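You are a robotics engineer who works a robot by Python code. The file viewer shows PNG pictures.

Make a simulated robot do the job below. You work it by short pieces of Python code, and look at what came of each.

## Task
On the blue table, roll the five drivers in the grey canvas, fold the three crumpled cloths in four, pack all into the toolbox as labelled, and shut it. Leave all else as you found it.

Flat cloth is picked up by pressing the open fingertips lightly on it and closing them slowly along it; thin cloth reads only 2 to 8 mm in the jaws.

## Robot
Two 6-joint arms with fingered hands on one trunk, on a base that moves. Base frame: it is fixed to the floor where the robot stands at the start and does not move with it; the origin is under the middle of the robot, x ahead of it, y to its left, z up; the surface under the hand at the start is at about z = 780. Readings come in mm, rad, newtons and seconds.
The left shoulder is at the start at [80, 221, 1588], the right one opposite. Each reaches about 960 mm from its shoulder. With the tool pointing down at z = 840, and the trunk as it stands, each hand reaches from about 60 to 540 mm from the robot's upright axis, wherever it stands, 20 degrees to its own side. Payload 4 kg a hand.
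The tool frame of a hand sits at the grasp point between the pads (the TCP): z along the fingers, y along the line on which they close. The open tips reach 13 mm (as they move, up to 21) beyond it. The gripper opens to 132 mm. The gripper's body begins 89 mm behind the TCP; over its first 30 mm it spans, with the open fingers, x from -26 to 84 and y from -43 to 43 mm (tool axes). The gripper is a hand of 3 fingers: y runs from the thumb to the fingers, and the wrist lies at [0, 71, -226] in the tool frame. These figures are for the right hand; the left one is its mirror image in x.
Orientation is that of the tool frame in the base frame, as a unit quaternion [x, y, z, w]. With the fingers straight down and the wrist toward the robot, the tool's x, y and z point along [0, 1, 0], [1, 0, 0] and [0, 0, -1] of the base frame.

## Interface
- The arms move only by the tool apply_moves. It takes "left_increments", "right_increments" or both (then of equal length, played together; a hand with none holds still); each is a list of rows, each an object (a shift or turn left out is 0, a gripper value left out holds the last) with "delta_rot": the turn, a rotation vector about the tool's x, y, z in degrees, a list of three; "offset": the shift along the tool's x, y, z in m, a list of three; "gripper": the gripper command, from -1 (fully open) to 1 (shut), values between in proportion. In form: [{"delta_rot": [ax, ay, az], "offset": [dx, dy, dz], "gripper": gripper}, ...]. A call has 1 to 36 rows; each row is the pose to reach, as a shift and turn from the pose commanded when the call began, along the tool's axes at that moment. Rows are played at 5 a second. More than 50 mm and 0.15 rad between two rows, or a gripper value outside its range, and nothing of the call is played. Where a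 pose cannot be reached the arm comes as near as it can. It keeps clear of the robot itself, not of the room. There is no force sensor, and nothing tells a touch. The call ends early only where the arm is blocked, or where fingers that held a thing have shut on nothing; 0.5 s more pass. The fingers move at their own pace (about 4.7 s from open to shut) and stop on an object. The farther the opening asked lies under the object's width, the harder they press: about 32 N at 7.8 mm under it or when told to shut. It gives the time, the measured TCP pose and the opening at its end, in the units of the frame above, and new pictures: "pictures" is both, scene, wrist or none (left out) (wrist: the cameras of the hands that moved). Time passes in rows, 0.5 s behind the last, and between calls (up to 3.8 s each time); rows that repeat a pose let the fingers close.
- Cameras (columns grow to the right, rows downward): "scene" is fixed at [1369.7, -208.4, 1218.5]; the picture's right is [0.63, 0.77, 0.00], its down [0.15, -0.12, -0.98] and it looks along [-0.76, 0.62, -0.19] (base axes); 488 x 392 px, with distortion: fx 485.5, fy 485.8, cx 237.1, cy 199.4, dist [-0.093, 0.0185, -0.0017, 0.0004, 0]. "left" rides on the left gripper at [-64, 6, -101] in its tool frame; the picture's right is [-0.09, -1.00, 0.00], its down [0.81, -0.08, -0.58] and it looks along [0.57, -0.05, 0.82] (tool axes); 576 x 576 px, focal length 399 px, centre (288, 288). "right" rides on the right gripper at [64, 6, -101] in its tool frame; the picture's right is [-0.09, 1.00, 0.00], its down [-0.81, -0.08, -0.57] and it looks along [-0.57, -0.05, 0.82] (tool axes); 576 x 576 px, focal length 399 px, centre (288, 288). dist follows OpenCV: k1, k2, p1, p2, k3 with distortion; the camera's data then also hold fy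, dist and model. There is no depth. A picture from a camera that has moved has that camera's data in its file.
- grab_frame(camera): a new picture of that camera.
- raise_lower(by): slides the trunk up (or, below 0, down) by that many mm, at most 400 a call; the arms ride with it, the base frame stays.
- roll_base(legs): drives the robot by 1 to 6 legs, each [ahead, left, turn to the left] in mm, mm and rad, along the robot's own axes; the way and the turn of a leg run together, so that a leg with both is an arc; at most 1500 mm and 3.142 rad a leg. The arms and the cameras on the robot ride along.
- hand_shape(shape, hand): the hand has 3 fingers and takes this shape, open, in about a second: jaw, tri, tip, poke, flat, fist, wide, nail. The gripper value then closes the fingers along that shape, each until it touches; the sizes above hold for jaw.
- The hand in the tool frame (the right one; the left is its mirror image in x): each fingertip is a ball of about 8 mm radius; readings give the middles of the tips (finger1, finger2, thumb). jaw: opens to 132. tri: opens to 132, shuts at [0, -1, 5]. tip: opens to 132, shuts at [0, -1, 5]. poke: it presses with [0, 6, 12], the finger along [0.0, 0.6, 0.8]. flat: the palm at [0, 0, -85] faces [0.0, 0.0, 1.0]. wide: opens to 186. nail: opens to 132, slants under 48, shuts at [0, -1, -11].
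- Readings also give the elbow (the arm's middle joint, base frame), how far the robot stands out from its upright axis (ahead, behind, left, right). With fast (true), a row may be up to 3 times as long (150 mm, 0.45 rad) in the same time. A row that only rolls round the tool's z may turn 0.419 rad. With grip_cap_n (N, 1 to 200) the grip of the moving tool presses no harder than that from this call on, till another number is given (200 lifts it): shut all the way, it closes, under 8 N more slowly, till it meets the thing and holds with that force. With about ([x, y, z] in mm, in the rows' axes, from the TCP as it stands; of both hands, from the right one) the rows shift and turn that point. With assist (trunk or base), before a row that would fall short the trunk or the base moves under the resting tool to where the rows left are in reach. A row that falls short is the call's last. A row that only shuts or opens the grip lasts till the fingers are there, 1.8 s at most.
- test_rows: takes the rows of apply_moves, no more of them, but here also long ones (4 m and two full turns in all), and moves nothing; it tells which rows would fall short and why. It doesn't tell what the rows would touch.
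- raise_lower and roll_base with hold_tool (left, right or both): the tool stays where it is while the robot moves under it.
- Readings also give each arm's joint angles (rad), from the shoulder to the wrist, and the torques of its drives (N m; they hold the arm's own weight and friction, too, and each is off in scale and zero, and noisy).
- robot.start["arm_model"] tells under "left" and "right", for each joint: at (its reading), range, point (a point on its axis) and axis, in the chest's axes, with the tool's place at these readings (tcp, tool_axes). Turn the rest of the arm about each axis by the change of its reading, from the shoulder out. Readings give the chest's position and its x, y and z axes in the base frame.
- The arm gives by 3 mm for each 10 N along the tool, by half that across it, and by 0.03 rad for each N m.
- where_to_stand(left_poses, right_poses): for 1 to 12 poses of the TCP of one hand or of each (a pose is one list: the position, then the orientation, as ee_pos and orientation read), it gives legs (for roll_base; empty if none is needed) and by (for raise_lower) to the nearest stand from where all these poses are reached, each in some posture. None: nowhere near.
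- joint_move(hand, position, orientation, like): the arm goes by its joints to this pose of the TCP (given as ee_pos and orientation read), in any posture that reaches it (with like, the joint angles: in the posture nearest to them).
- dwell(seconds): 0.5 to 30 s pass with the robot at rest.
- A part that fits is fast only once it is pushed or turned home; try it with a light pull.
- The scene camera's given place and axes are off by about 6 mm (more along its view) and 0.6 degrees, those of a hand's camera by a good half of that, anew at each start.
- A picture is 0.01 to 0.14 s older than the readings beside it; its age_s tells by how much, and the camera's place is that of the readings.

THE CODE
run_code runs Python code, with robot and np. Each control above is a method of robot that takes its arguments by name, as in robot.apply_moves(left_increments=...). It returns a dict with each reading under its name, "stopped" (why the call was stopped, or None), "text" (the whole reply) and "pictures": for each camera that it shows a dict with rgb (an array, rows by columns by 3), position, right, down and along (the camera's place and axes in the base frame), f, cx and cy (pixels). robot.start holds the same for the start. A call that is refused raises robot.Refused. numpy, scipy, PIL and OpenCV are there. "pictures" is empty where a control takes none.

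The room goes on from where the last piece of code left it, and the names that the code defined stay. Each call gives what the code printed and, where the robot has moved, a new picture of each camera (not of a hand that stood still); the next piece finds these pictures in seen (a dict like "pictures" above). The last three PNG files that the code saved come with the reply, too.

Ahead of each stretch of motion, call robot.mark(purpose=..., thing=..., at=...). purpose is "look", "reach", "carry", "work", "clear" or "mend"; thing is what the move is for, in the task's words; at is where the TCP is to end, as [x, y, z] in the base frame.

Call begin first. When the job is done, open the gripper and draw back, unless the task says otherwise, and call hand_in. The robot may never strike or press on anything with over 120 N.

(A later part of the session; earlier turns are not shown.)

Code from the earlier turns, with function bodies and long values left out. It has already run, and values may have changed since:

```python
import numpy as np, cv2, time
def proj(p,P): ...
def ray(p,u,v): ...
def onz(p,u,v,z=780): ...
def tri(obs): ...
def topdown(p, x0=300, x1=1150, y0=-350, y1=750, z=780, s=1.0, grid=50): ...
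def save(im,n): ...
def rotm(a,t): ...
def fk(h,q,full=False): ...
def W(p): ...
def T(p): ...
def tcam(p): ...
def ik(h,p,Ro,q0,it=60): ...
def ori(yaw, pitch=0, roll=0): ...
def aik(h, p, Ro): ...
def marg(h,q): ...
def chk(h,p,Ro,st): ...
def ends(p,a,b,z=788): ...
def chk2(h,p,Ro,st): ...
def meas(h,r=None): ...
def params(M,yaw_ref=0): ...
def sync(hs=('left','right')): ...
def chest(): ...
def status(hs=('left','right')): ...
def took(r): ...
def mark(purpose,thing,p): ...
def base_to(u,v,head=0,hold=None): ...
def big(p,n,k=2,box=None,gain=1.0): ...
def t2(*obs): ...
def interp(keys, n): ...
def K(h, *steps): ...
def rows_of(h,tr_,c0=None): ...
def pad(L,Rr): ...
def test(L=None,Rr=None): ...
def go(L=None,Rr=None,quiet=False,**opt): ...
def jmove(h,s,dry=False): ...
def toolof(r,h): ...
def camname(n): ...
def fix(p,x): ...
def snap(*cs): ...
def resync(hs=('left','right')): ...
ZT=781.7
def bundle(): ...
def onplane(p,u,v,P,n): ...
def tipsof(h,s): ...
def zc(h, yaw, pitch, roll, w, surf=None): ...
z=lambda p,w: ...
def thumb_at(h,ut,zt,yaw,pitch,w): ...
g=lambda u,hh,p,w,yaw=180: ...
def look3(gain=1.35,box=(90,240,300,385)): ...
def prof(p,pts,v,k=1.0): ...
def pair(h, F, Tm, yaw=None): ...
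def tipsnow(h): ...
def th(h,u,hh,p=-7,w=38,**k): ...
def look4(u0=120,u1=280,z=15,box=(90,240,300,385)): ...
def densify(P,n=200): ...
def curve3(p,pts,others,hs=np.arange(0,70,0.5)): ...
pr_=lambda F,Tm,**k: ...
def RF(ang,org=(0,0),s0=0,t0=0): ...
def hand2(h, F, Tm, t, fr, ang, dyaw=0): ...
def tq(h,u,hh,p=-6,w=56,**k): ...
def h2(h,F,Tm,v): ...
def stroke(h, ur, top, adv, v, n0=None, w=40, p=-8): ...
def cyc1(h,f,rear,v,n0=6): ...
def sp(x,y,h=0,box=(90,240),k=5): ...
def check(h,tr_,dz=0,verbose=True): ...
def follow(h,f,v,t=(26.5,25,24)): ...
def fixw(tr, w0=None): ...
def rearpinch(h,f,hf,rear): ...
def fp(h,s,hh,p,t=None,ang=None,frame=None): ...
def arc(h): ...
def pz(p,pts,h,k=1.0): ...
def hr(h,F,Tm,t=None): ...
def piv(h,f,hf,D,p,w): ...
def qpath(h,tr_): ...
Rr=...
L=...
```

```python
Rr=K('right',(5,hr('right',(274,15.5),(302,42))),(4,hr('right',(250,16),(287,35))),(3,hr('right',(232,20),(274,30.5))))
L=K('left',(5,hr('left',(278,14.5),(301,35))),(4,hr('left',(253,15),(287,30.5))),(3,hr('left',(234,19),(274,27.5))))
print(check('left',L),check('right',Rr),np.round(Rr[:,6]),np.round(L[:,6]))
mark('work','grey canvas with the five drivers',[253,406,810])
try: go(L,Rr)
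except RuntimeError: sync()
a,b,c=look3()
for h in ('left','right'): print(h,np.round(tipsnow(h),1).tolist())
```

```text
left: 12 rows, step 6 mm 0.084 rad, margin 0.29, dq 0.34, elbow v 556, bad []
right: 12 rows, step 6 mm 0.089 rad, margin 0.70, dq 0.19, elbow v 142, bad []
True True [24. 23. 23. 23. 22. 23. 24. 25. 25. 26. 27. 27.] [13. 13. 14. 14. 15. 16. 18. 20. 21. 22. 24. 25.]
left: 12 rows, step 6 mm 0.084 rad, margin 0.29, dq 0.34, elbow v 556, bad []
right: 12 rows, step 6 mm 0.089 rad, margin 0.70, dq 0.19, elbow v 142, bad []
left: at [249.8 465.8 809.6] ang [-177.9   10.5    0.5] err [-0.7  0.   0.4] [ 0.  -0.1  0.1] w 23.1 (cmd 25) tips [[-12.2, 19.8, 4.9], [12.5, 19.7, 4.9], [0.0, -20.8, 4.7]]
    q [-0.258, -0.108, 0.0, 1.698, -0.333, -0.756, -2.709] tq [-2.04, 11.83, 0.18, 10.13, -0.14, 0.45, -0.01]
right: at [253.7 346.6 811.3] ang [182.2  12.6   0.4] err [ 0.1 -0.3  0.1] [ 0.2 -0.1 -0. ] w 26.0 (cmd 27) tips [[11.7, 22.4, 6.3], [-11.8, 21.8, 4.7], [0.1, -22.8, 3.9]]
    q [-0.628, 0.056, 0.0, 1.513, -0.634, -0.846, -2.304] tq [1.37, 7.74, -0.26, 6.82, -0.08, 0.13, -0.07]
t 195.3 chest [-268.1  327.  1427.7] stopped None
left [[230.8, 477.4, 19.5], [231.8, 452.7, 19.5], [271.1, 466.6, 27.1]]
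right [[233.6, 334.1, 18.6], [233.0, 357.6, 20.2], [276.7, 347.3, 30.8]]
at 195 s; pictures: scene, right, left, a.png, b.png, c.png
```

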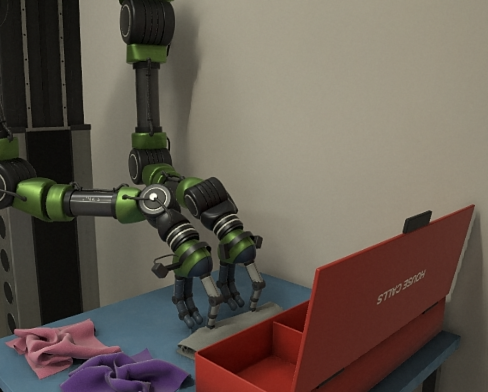

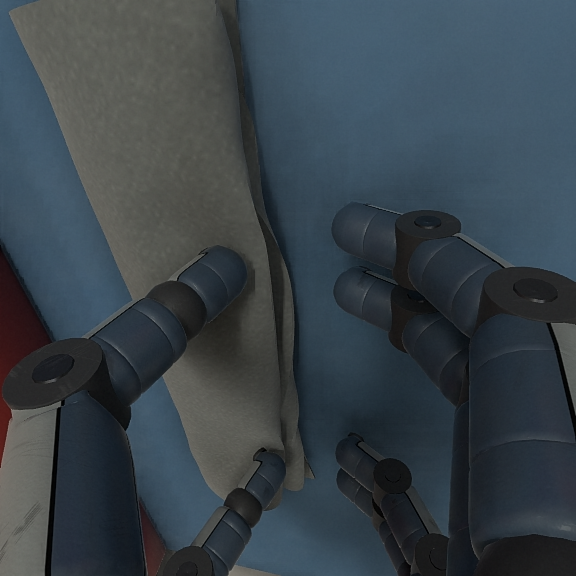

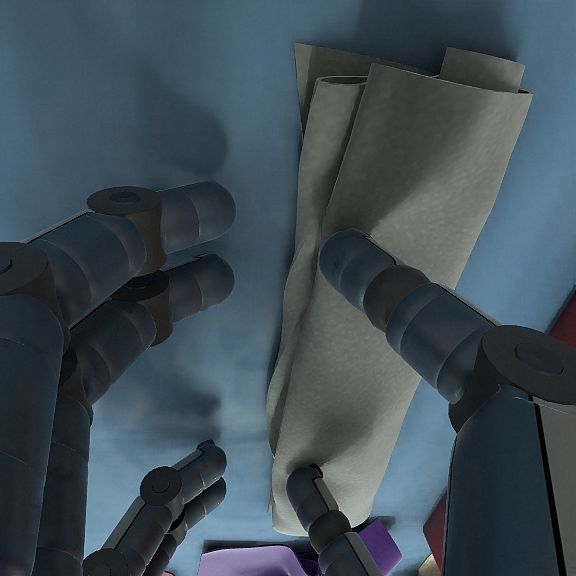

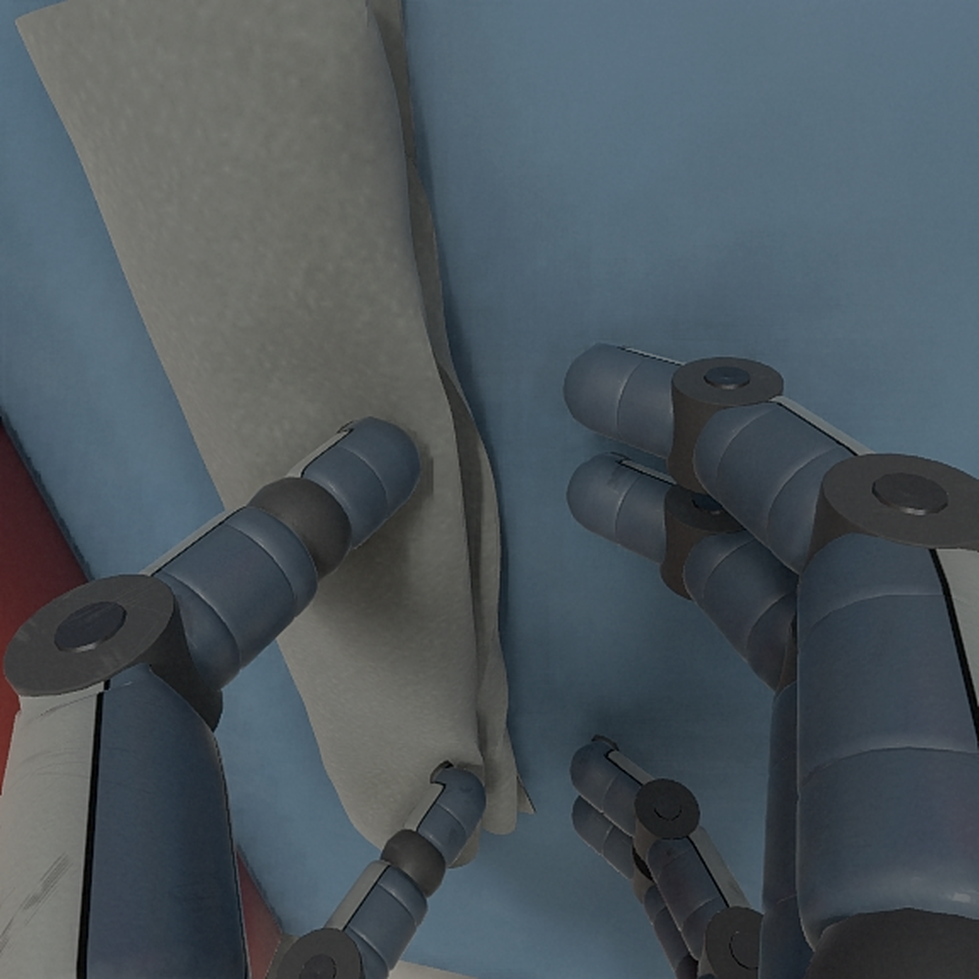

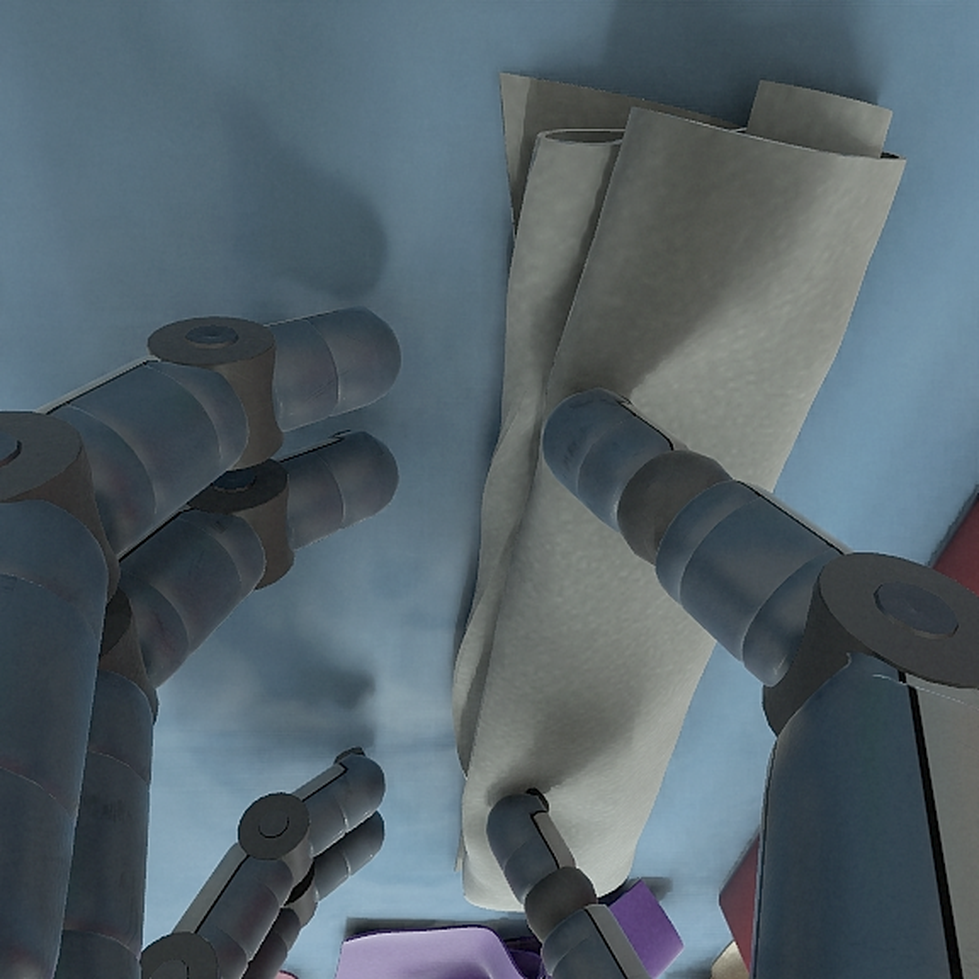

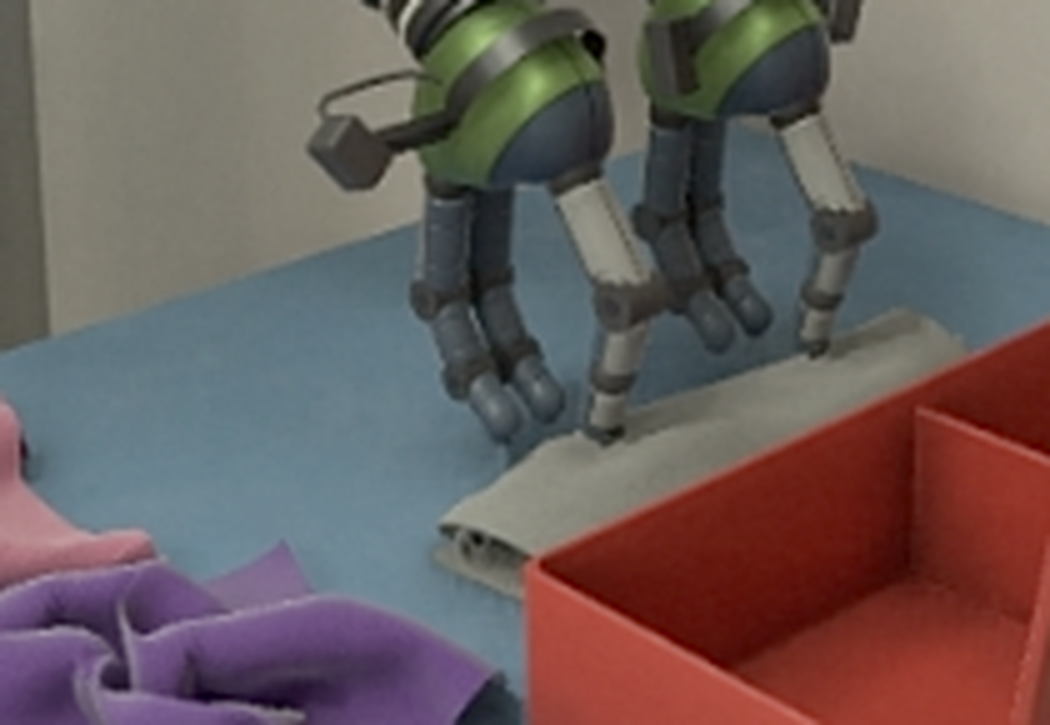

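```python
save(np.vstack([topdown(a,230,360,250,550,z=ZT+12,s=3.3,grid=10),topdown(b,230,360,250,550,z=ZT+12,s=3.3,grid=10)]),'a.png')
big(c,'c.png',5,(0,305,200,392),gain=1.3)
save(topdown(c,0,420,-20,280,z=ZT+5,s=2.4,grid=20),'b.png')
```

```text
at 195 s; pictures: a.png, c.png, b.png
```

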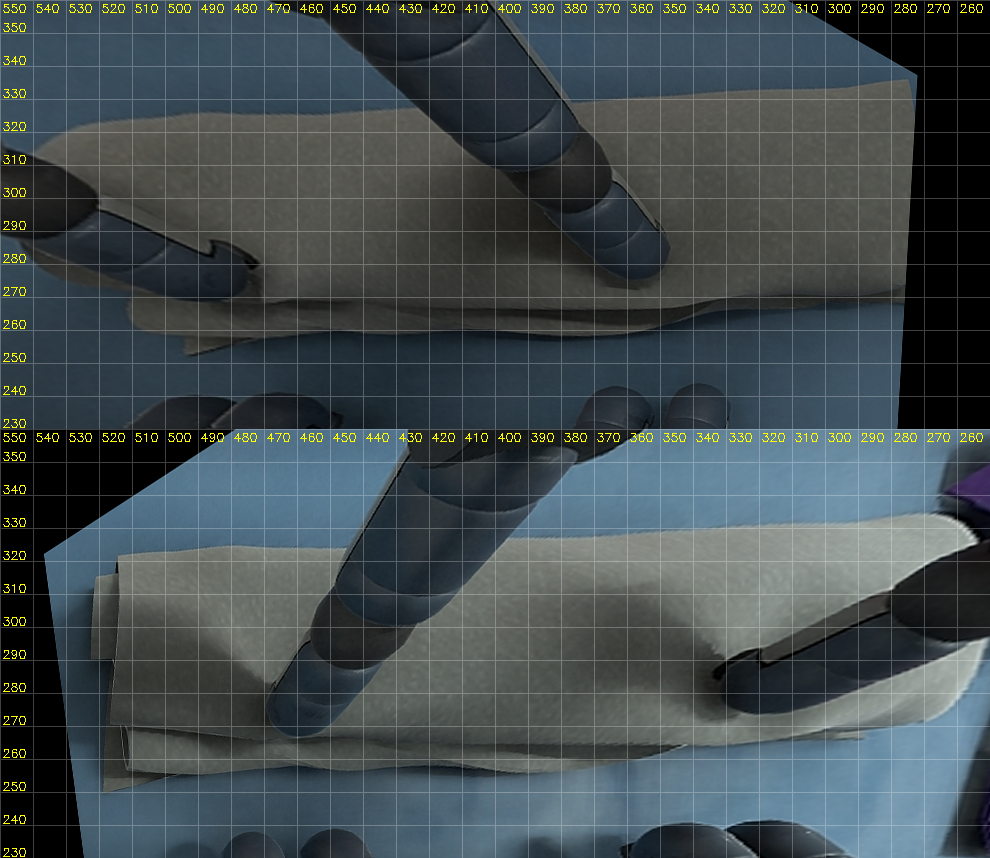

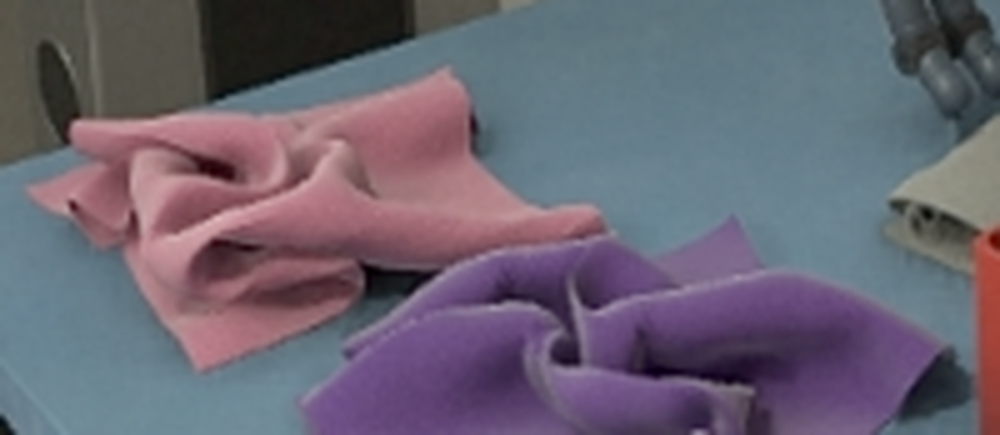

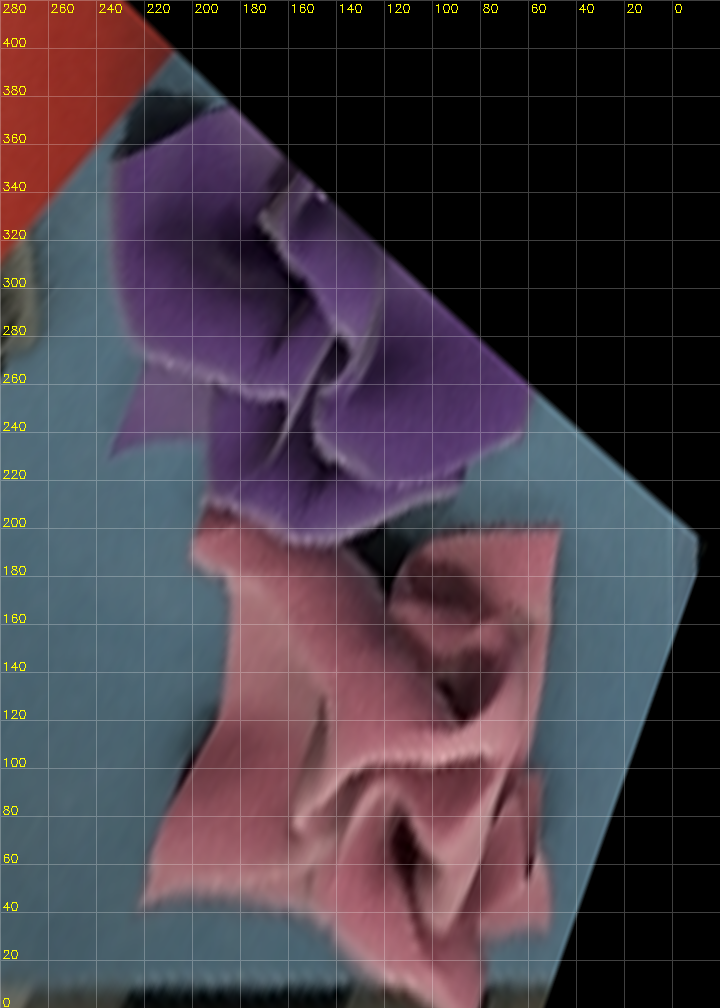

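```python
Rr=K('right',(2,dict(dz=28,du=-4)),(10,dict(p=[75,68,880],yaw=180,pitch=0,roll=0,w=34)))
L=K('left',(2,dict(dz=28,du=-4)),(5,dict(p=[185,330,870],pitch=4,w=30)),(5,dict(p=[80,212,880],yaw=-180,pitch=0,roll=0,w=34)))
test(L,Rr)
```

```text
left: 12 rows, step 39 mm 0.030 rad, margin 0.25, dq 0.10, elbow v 548, bad []
right: 12 rows, step 46 mm 0.032 rad, margin -0.14, dq 6.15, elbow v 141, bad [(9, 5, -3.14), (10, 5, 3.01)]
right hand would fall short: row 10, 11, 12 (row 10: joint 6 at its end (1 is at the shoulder); short by 28.0 mm and 0.017 rad; another posture of the arm reaches the last pose; with assist the robot looks for a place from which the rows are in reach)
left fingertips at the last pose, as now bent (base frame): [[475.0, 136.0, 875.0], [478.0, 112.0, 875.0], [518.0, 129.0, 875.0]]
right fingertips at the last pose, as now bent (base frame): [[486.0, -31.0, 874.0], [483.0, -8.0, 875.0], [529.0, -15.0, 876.0]]
at 195 s; pictures: scene
```

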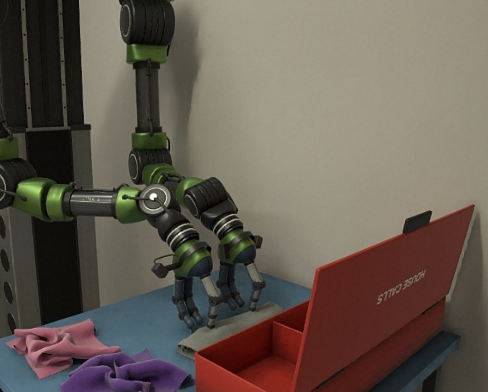

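```python
Rr=K('right',(2,dict(dz=28,du=-4)),(9,dict(p=[105,115,885],yaw=166,pitch=0,roll=0,w=34)))
L=K('left',(2,dict(dz=28,du=-4)),(4,dict(p=[200,365,872],pitch=4,w=30)),(5,dict(p=[112,255,885],yaw=-180,pitch=0,roll=0,w=34)))
assert check('left',L) and check('right',Rr)
mark('reach','pink cloth',[75,140,885])
go(L,Rr,quiet=True)
base_to(-300,280,0)
status()
a,b,c=snap('right','left','scene')
big(a,'a.png',1.7,gain=1.35);big(b,'b.png',1.7,gain=1.2)
save(np.hstack([topdown(a,0,240,10,260,z=ZT+2,s=2.6,grid=20),topdown(b,0,240,10,260,z=ZT+2,s=2.6,grid=20)]),'c.png')
```

```text
left: 11 rows, step 37 mm 0.038 rad, margin 0.25, dq 0.10, elbow v 548, bad []
right: 11 rows, step 43 mm 0.056 rad, margin 0.25, dq 0.10, elbow v 141, bad []
base [-300.2  280.4] -0.17 None
left: at [ 82.  209.3 885. ] ang [-180.    -0.1    0.1] err [0. 0. 0.] [0. 0. 0.] w 31.3 (cmd 34) tips [[-12.3, 25.0, 5.9], [11.4, 24.9, 5.2], [-0.9, -25.5, 4.7]]
    q [-0.902, -0.009, 0.0, 1.862, -0.538, -1.403, -2.272] tq [-2.17, 13.29, 0.17, 9.89, -0.35, 0.32, -0.01]
right: at [ 74.1  69.  885.2] ang [166.   -0.3  -0. ] err [0. 0. 0.] [0. 0. 0.] w 31.8 (cmd 34) tips [[12.1, 25.1, 6.5], [-12.1, 25.6, 6.5], [0.0, -26.0, 5.1]]
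    q [-0.112, -0.407, 0.0, 2.215, -0.246, -1.155, -2.763] tq [-0.31, 1.25, 0.05, 6.06, -0.05, 0.26, -0.01]
t 199.8 chest [-299.2  281.6 1427.7] stopped None
at 200 s; pictures: scene, right, left, a.png, b.png, c.png
```

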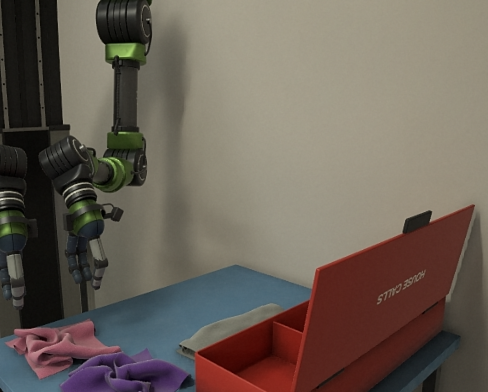

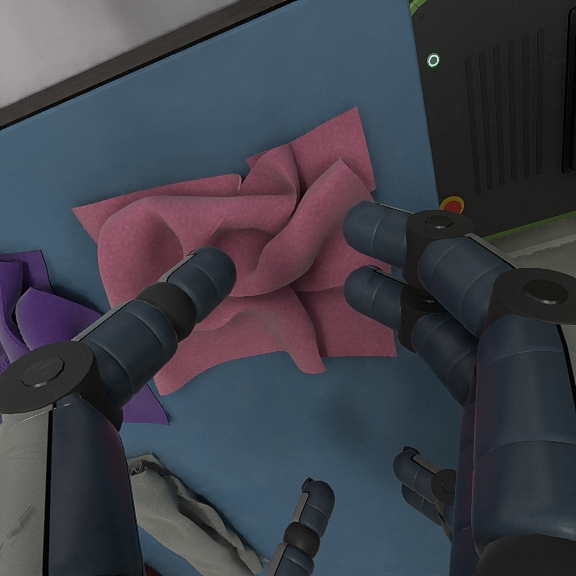

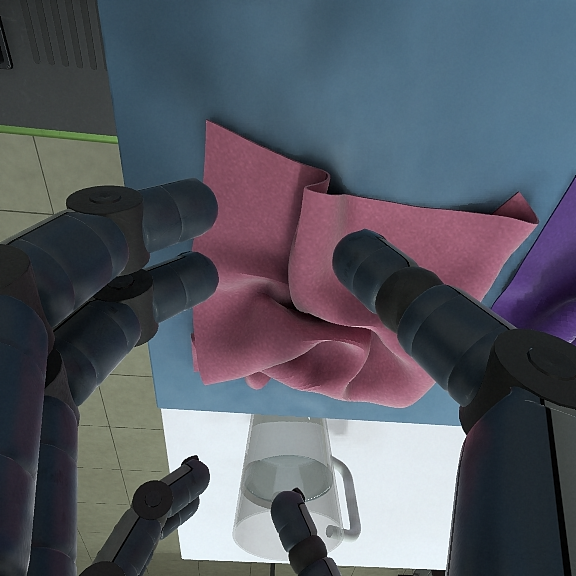

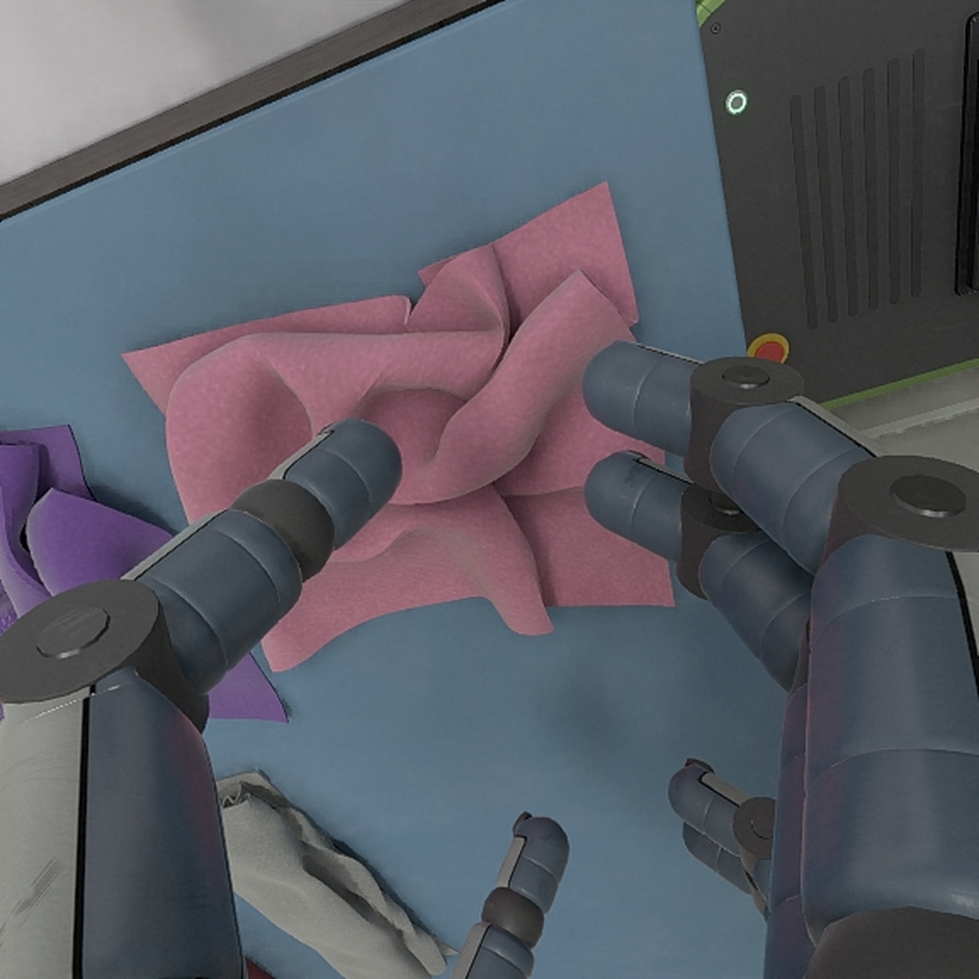

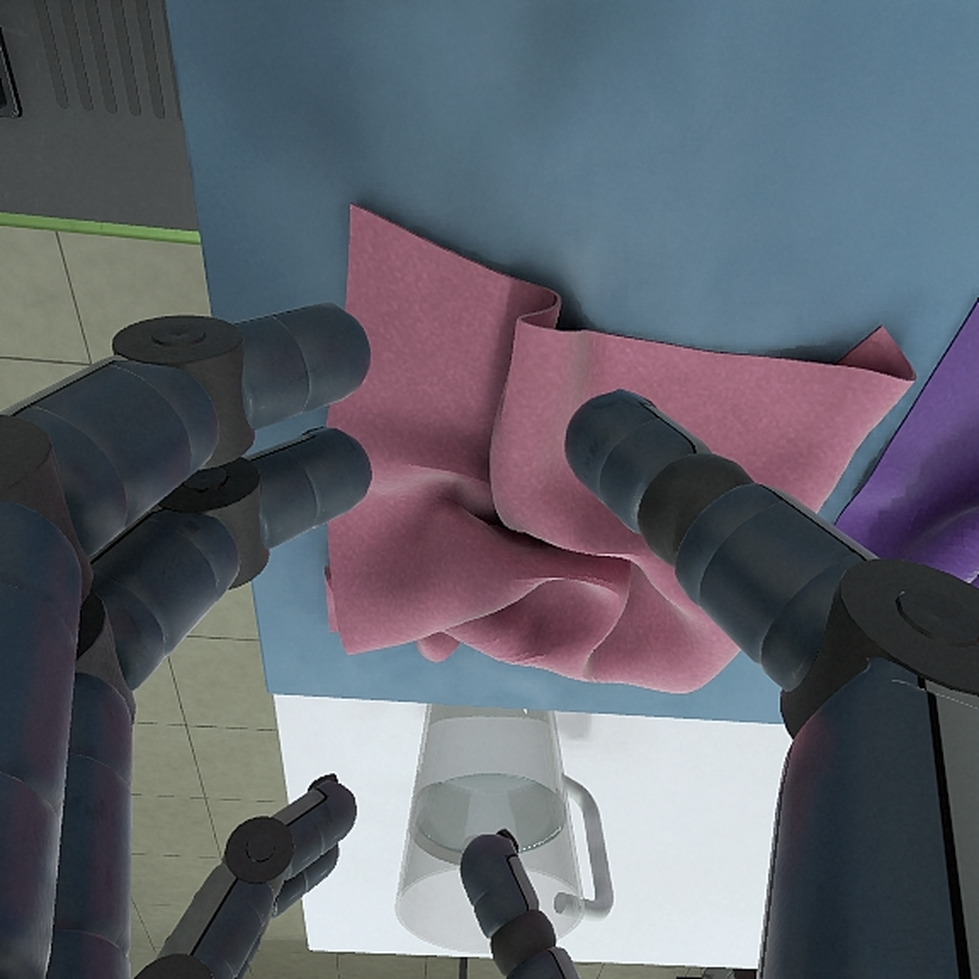

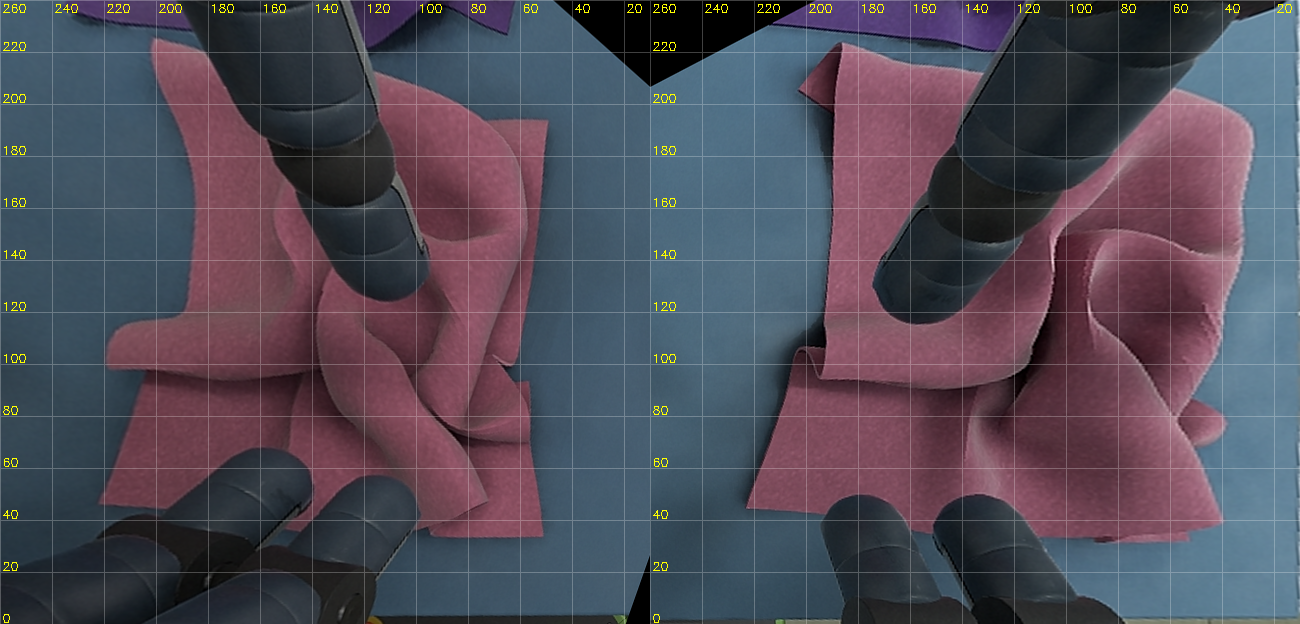

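```python
def T3(obs,k=1.7):
    X,e=tri([(p,x/k,y/k) for p,x,y in obs]);return np.round(X-[0,0,ZT],1).tolist(),np.round(e,1).tolist()
print('raised tip',T3([(a,581,269),(b,347,652)]))
print('A',T3([(a,675,605),(b,351,205)]),pz(b,[(351,205),(346,305),(520,280)],1,1.7))
print('C fold',T3([(a,273,671),(b,915,379)]))
print('left edge fold',T3([(a,552,631),(b,517,320)]))
print('D',pz(a,[(607,182),(637,320),(497,240),(419,271)],1,1.7),'B',pz(a,[(122,353),(405,296)],1,1.7))
big(a,'a.png',6,(225,90,395,230),gain=1.4)
big(c,'c.png',12,(0,315,70,385),gain=1.3)
```

```text
raised tip ([45.6, 65.8, 23.9], [4.4, 3.1])
A ([45.5, 222.6, 1.4], [0.8, 1.1]) [[45.0, 223.0], [43.0, 194.0], [94.0, 206.0]]
C fold ([216.3, 191.1, 12.4], [0.1, 0.2])
left edge fold ([94.2, 200.7, 19.6], [1.4, 1.9])
D [[34.0, 52.0], [34.0, 95.0], [68.0, 57.0], [93.0, 57.0]] B [[194.0, 50.0], [100.0, 63.0]]
at 200 s; pictures: a.png, c.png
```

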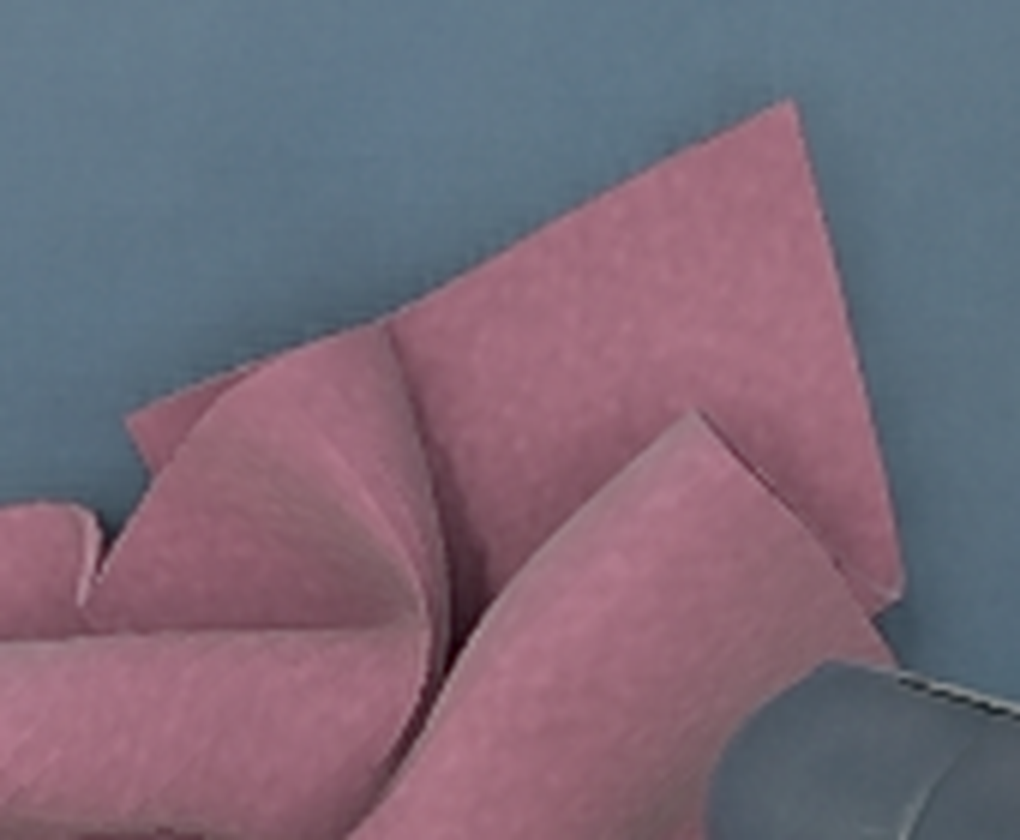

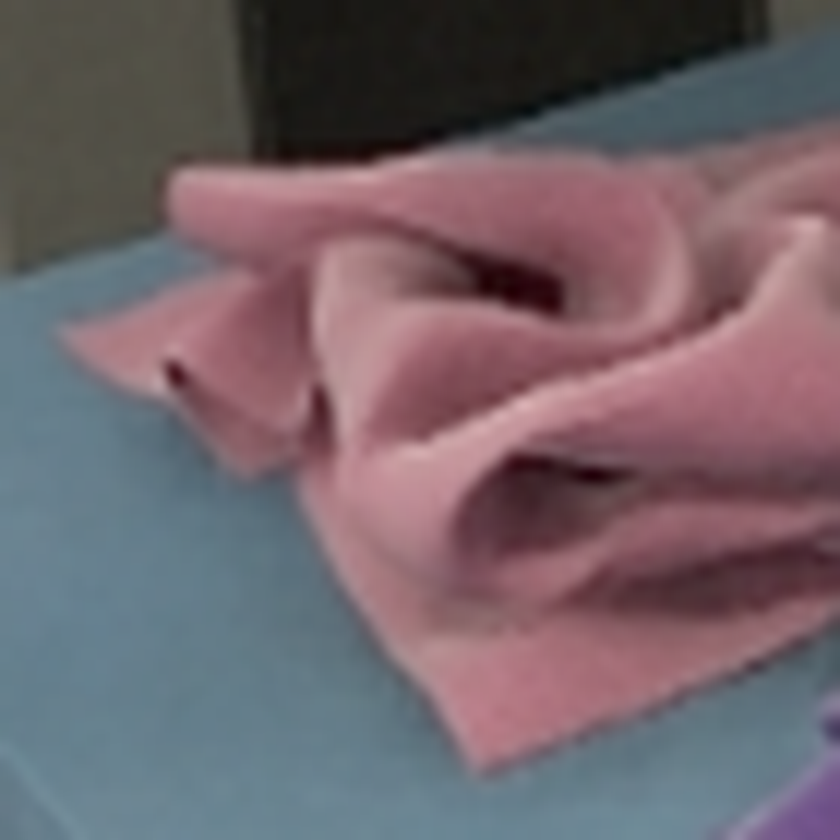

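```python
def grip(h,F,yaw,D,hf,ht=None,tilt=0):
    # finger pair centred at F (u,v), thumb D behind it; heights of the tip centres above the table
    ht=hf if ht is None else ht
    ang=yaw-180 if h=='right' else yaw+180
    return hand2(h,(0,hf),(np.sqrt(D*D-(ht-hf)**2),ht),0,RF(ang,F),ang)
def dirv(yaw): return np.array([np.cos(np.radians(yaw)),np.sin(np.radians(yaw))])
def closing(h,F,yaw,D,hp,n=7,keep=0.5):
    # close along the cloth; keep = share of the way that the fingers go
    F2=np.array(F)-dirv(yaw)*(D-16.2)*keep
    return [(n,grip(h,F2,yaw,16.3,hp)),(1,dict(w=0))]
m=robot.start['arm_model']['left']
print([ (j['range']) for j in m['joints']] if isinstance(m,dict) and 'joints' in m else m)
HP=7.3
FR=np.array([37.,68.]);FL=np.array([46.5,208.5]);yR,yL=176,-188
Rr=fixw(K('right',(5,grip('right',(37,42),172,28,22)),(2,grip('right',(37,44),174,28,11)),(3,grip('right',FR,yR,28,10.5)),(1,grip('right',FR,yR,28,8,10.5)),(3,grip('right',FR,yR,45,8,10.5)),(2,grip('right',FR,yR,45,HP)),*closing('right',FR,yR,45,HP)))
L=fixw(K('left',(7,grip('left',FL,yL,30,24)),(3,grip('left',FL,yL,30,10.5)),(1,grip('left',FL,yL,30,8,10.5)),(3,grip('left',FL,yL,46,8,10.5)),(2,grip('left',FL,yL,46,HP)),*closing('left',FL,yL,46,HP)))
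print(np.round(Rr,1));print(np.round(L[:,6],1))
test(L,Rr)
```

```text
{'at': [0.00035, 0.63931, 0.0, 0.99047, 0.00052, -1.82457, -0.00017], 'range': [[-1.8675, 1.8675], [-1.15192, 2.16421], [0.0, 0.0], [0.03491, 2.56563], [-2.86234, 2.86234], [-2.00713, 2.00713], [-3.00197, 3.00197]], 'point': [[73.4, 219.4, 104.2], [73.8, 219.5, 0.6], [141.3, 219.6, -89.4], [329.1, 219.8, -276.7], [440.7, 219.9, -307.6], [672.8, 219.9, -293.0], [659.5, 220.0, -361.7]], 'axis': [[-0.0039, -0.0008, 1.0], [0.0003, -1.0, -0.0008], [0.0, 0.0, 0.0], [0.0003, -1.0, -0.0008], [-0.998, -0.0003, -0.0629], [0.0003, -1.0, -0.0004], [0.1897, -0.0003, 0.9818]], 'slides': [False, False, False, False, False, False, False], 'tcp': [720.6, 220.0, -524.6], 'tool_axes': [[-0.0001, 1.0, 0.0003], [0.8741, 0.0, 0.4858], [0.4858, 0.0003, -0.8741]]}
[[ 70.2  64.1 873.5 166.8  -0.6   0.   29.6]
 [ 64.2  56.7 856.2 168.   -1.    0.1  25.1]
 [ 57.8  48.9 837.  169.4  -1.5   0.2  20.7]
 [ 52.7  42.6 819.8 170.8  -1.9   0.3  16.2]
 [ 50.6  40.1 808.1 172.   -2.    0.3  11.8]
 [ 50.7  40.8 800.8 173.1  -2.    0.3   8.6]
 [ 50.7  42.6 797.1 174.   -2.    0.2   5.4]
 [ 50.7  49.8 796.9 174.9  -2.    0.2   2.2]
 [ 50.7  61.1 796.8 175.7  -2.    0.2   0. ]
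 [ 50.7  67.  796.6 176.   -2.    0.1   0. ]
 [ 50.3  67.1 795.3 176.    3.1  -0.2   0. ]
 [ 52.5  66.9 795.3 176.    2.9  -0.2  17.5]
 [ 56.5  66.6 795.3 176.    2.5  -0.2  23.1]
 [ 58.9  66.5 795.3 176.    1.9  -0.1  28.8]
 [ 59.1  66.5 794.4 176.    0.3  -0.   28.8]
 [ 59.1  66.5 793.4 176.   -1.3   0.1  28.8]
 [ 59.2  66.4 793.4 176.   -1.8   0.1  24.7]
 [ 59.3  66.4 793.4 176.   -2.3   0.2  20.6]
 [ 59.3  66.4 793.4 176.   -2.7   0.2  16.5]
 [ 59.3  66.4 793.4 176.   -3.1   0.2  12.4]
 [ 59.4  66.4 793.4 176.   -3.3   0.2   8.3]
 [ 59.4  66.4 793.4 176.   -3.5   0.2   4.2]
 [ 59.4  66.4 793.4 176.   -3.5   0.2   0. ]
 [ 59.4  66.4 793.4 176.   -3.5   0.2   0. ]]
[31.1 28.2 25.3 22.5 19.6 16.7 13.5 10.3  7.1  3.9  0.7 19.1 24.5 29.8 29.8 29.8 25.6 21.3 17.1 12.8  8.6  4.3  0.   0. ]
left: 24 rows, step 14 mm 0.083 rad, margin 0.63, dq 0.10, elbow v 496, bad []
right: 24 rows, step 22 mm 0.089 rad, margin -0.07, dq 0.13, elbow v 67, bad [(4, 5, -3.03), (5, 5, -3.06), (6, 5, -3.07), (7, 5, -3.05), (8, 5, -3.01)]
right hand would fall short: row 6, 7, 8 (row 6: joint 6 at its end (1 is at the shoulder); short by 7.0 mm and 0.017 rad; another posture of the arm reaches the last pose; with assist the robot looks for a place from which the rows are in reach)
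left fingertips at the last pose, as now bent (base frame): [[461.0, 132.0, 789.0], [460.0, 108.0, 789.0], [510.0, 118.0, 787.0]]
right fingertips at the last pose, as now bent (base frame): [[466.0, -33.0, 789.0], [465.0, -9.0, 789.0], [517.0, -19.0, 787.0]]
at 200 s; pictures: scene
```

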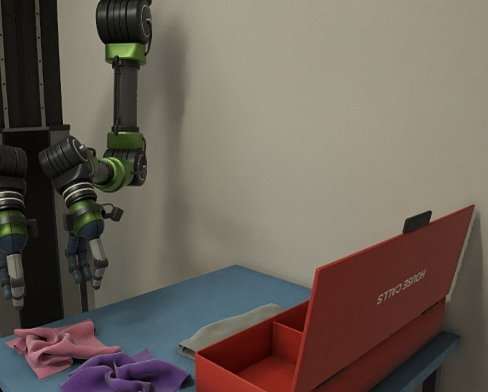

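```python
def fixw(tr):
    # in the last closing stretch the opening changes by at least 3.2 mm a row
    tr=tr.copy();n=len(tr);i=n-1
    while i>0 and tr[i-1,6]>=tr[i,6] and tr[i-1,6]<16: i-=1
    for k in range(max(i,1),n):
        if tr[k,6]<14:
            tr[k,6]=max(0,min(tr[k,6],tr[k-1,6]-3.2))
            if tr[k,6]<3.1: tr[k,6]=0
    return tr
yR=174
Rr=fixw(K('right',(5,grip('right',(37,44),164,31,24)),(2,grip('right',(37,46),166,31,11.3)),(3,grip('right',FR,yR,31,10.8)),(1,grip('right',FR,yR,31,8,10.5)),(3,grip('right',FR,yR,45,8,10.5)),(2,grip('right',FR,yR,45,HP)),*closing('right',FR,yR,45,HP)))
L=fixw(K('left',(7,grip('left',FL,yL,31,24)),(3,grip('left',FL,yL,31,10.5)),(1,grip('left',FL,yL,31,8,10.5)),(3,grip('left',FL,yL,46,8,10.5)),(2,grip('left',FL,yL,46,HP)),*closing('left',FL,yL,46,HP)))
print(np.round(Rr[:,6],1),np.round(L[:,6],1))
assert check('left',L) and check('right',Rr)
mark('reach','pink cloth',[64,136,793])
try: go(L,Rr,grip_cap_n=25)
except RuntimeError: sync()
a,b,c=look3(box=(0,270,160,392))
```

```text
[30.2 26.3 22.5 18.6 14.8 14.8 14.8 14.8 14.8 14.8 14.8 19.5 24.1 28.8 28.8 28.8 24.7 20.6 16.5 12.4  8.3  4.2  0.   0. ] [31.3 28.5 25.8 23.  20.3 17.5 14.8 14.8 14.8 14.8 14.8 19.8 24.8 29.8 29.8 29.8 25.6 21.3 17.1 12.8  8.6  4.3  0.   0. ]
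left: 24 rows, step 14 mm 0.081 rad, margin 0.63, dq 0.09, elbow v 495, bad []
right: 24 rows, step 21 mm 0.081 rad, margin 0.06, dq 0.12, elbow v 61, bad []
left: 24 rows, step 14 mm 0.081 rad, margin 0.63, dq 0.09, elbow v 495, bad []
right: 24 rows, step 21 mm 0.081 rad, margin 0.06, dq 0.12, elbow v 61, bad []
left: at [ 69.2 205.  795. ] ang [-188.2   -3.1    0.5] err [ 0.  -0.3  1.6] [-0.2  0.4 -0. ] w 0.0 (cmd 0) tips [[-11.6, 2.3, 5.4], [11.6, 4.2, 5.5], [0.3, -4.1, 3.6]]
    q [-0.894, -0.028, 0.0, 1.628, -0.466, -1.143, -2.295] tq [-2.5, 10.86, 0.11, 7.43, -0.02, 0.08, 0.02]
right: at [ 59.   65.5 793.4] ang [174.1  -3.1   0.4] err [-0.3 -0.1 -0. ] [0.1 0.4 0. ] w 2.6 (cmd 0) tips [[11.6, 3.2, 1.2], [-12.3, 2.4, 2.0], [0.5, -0.4, -0.7]]
    q [-0.049, -0.421, 0.0, 1.965, -0.113, -0.909, -2.951] tq [1.22, 1.28, -0.51, 5.79, 0.07, 0.31, 0.12]
t 205.3 chest [-300.2  281.2 1427.8] stopped None
at 205 s; pictures: scene, right, left, a.png, b.png, c.png
```

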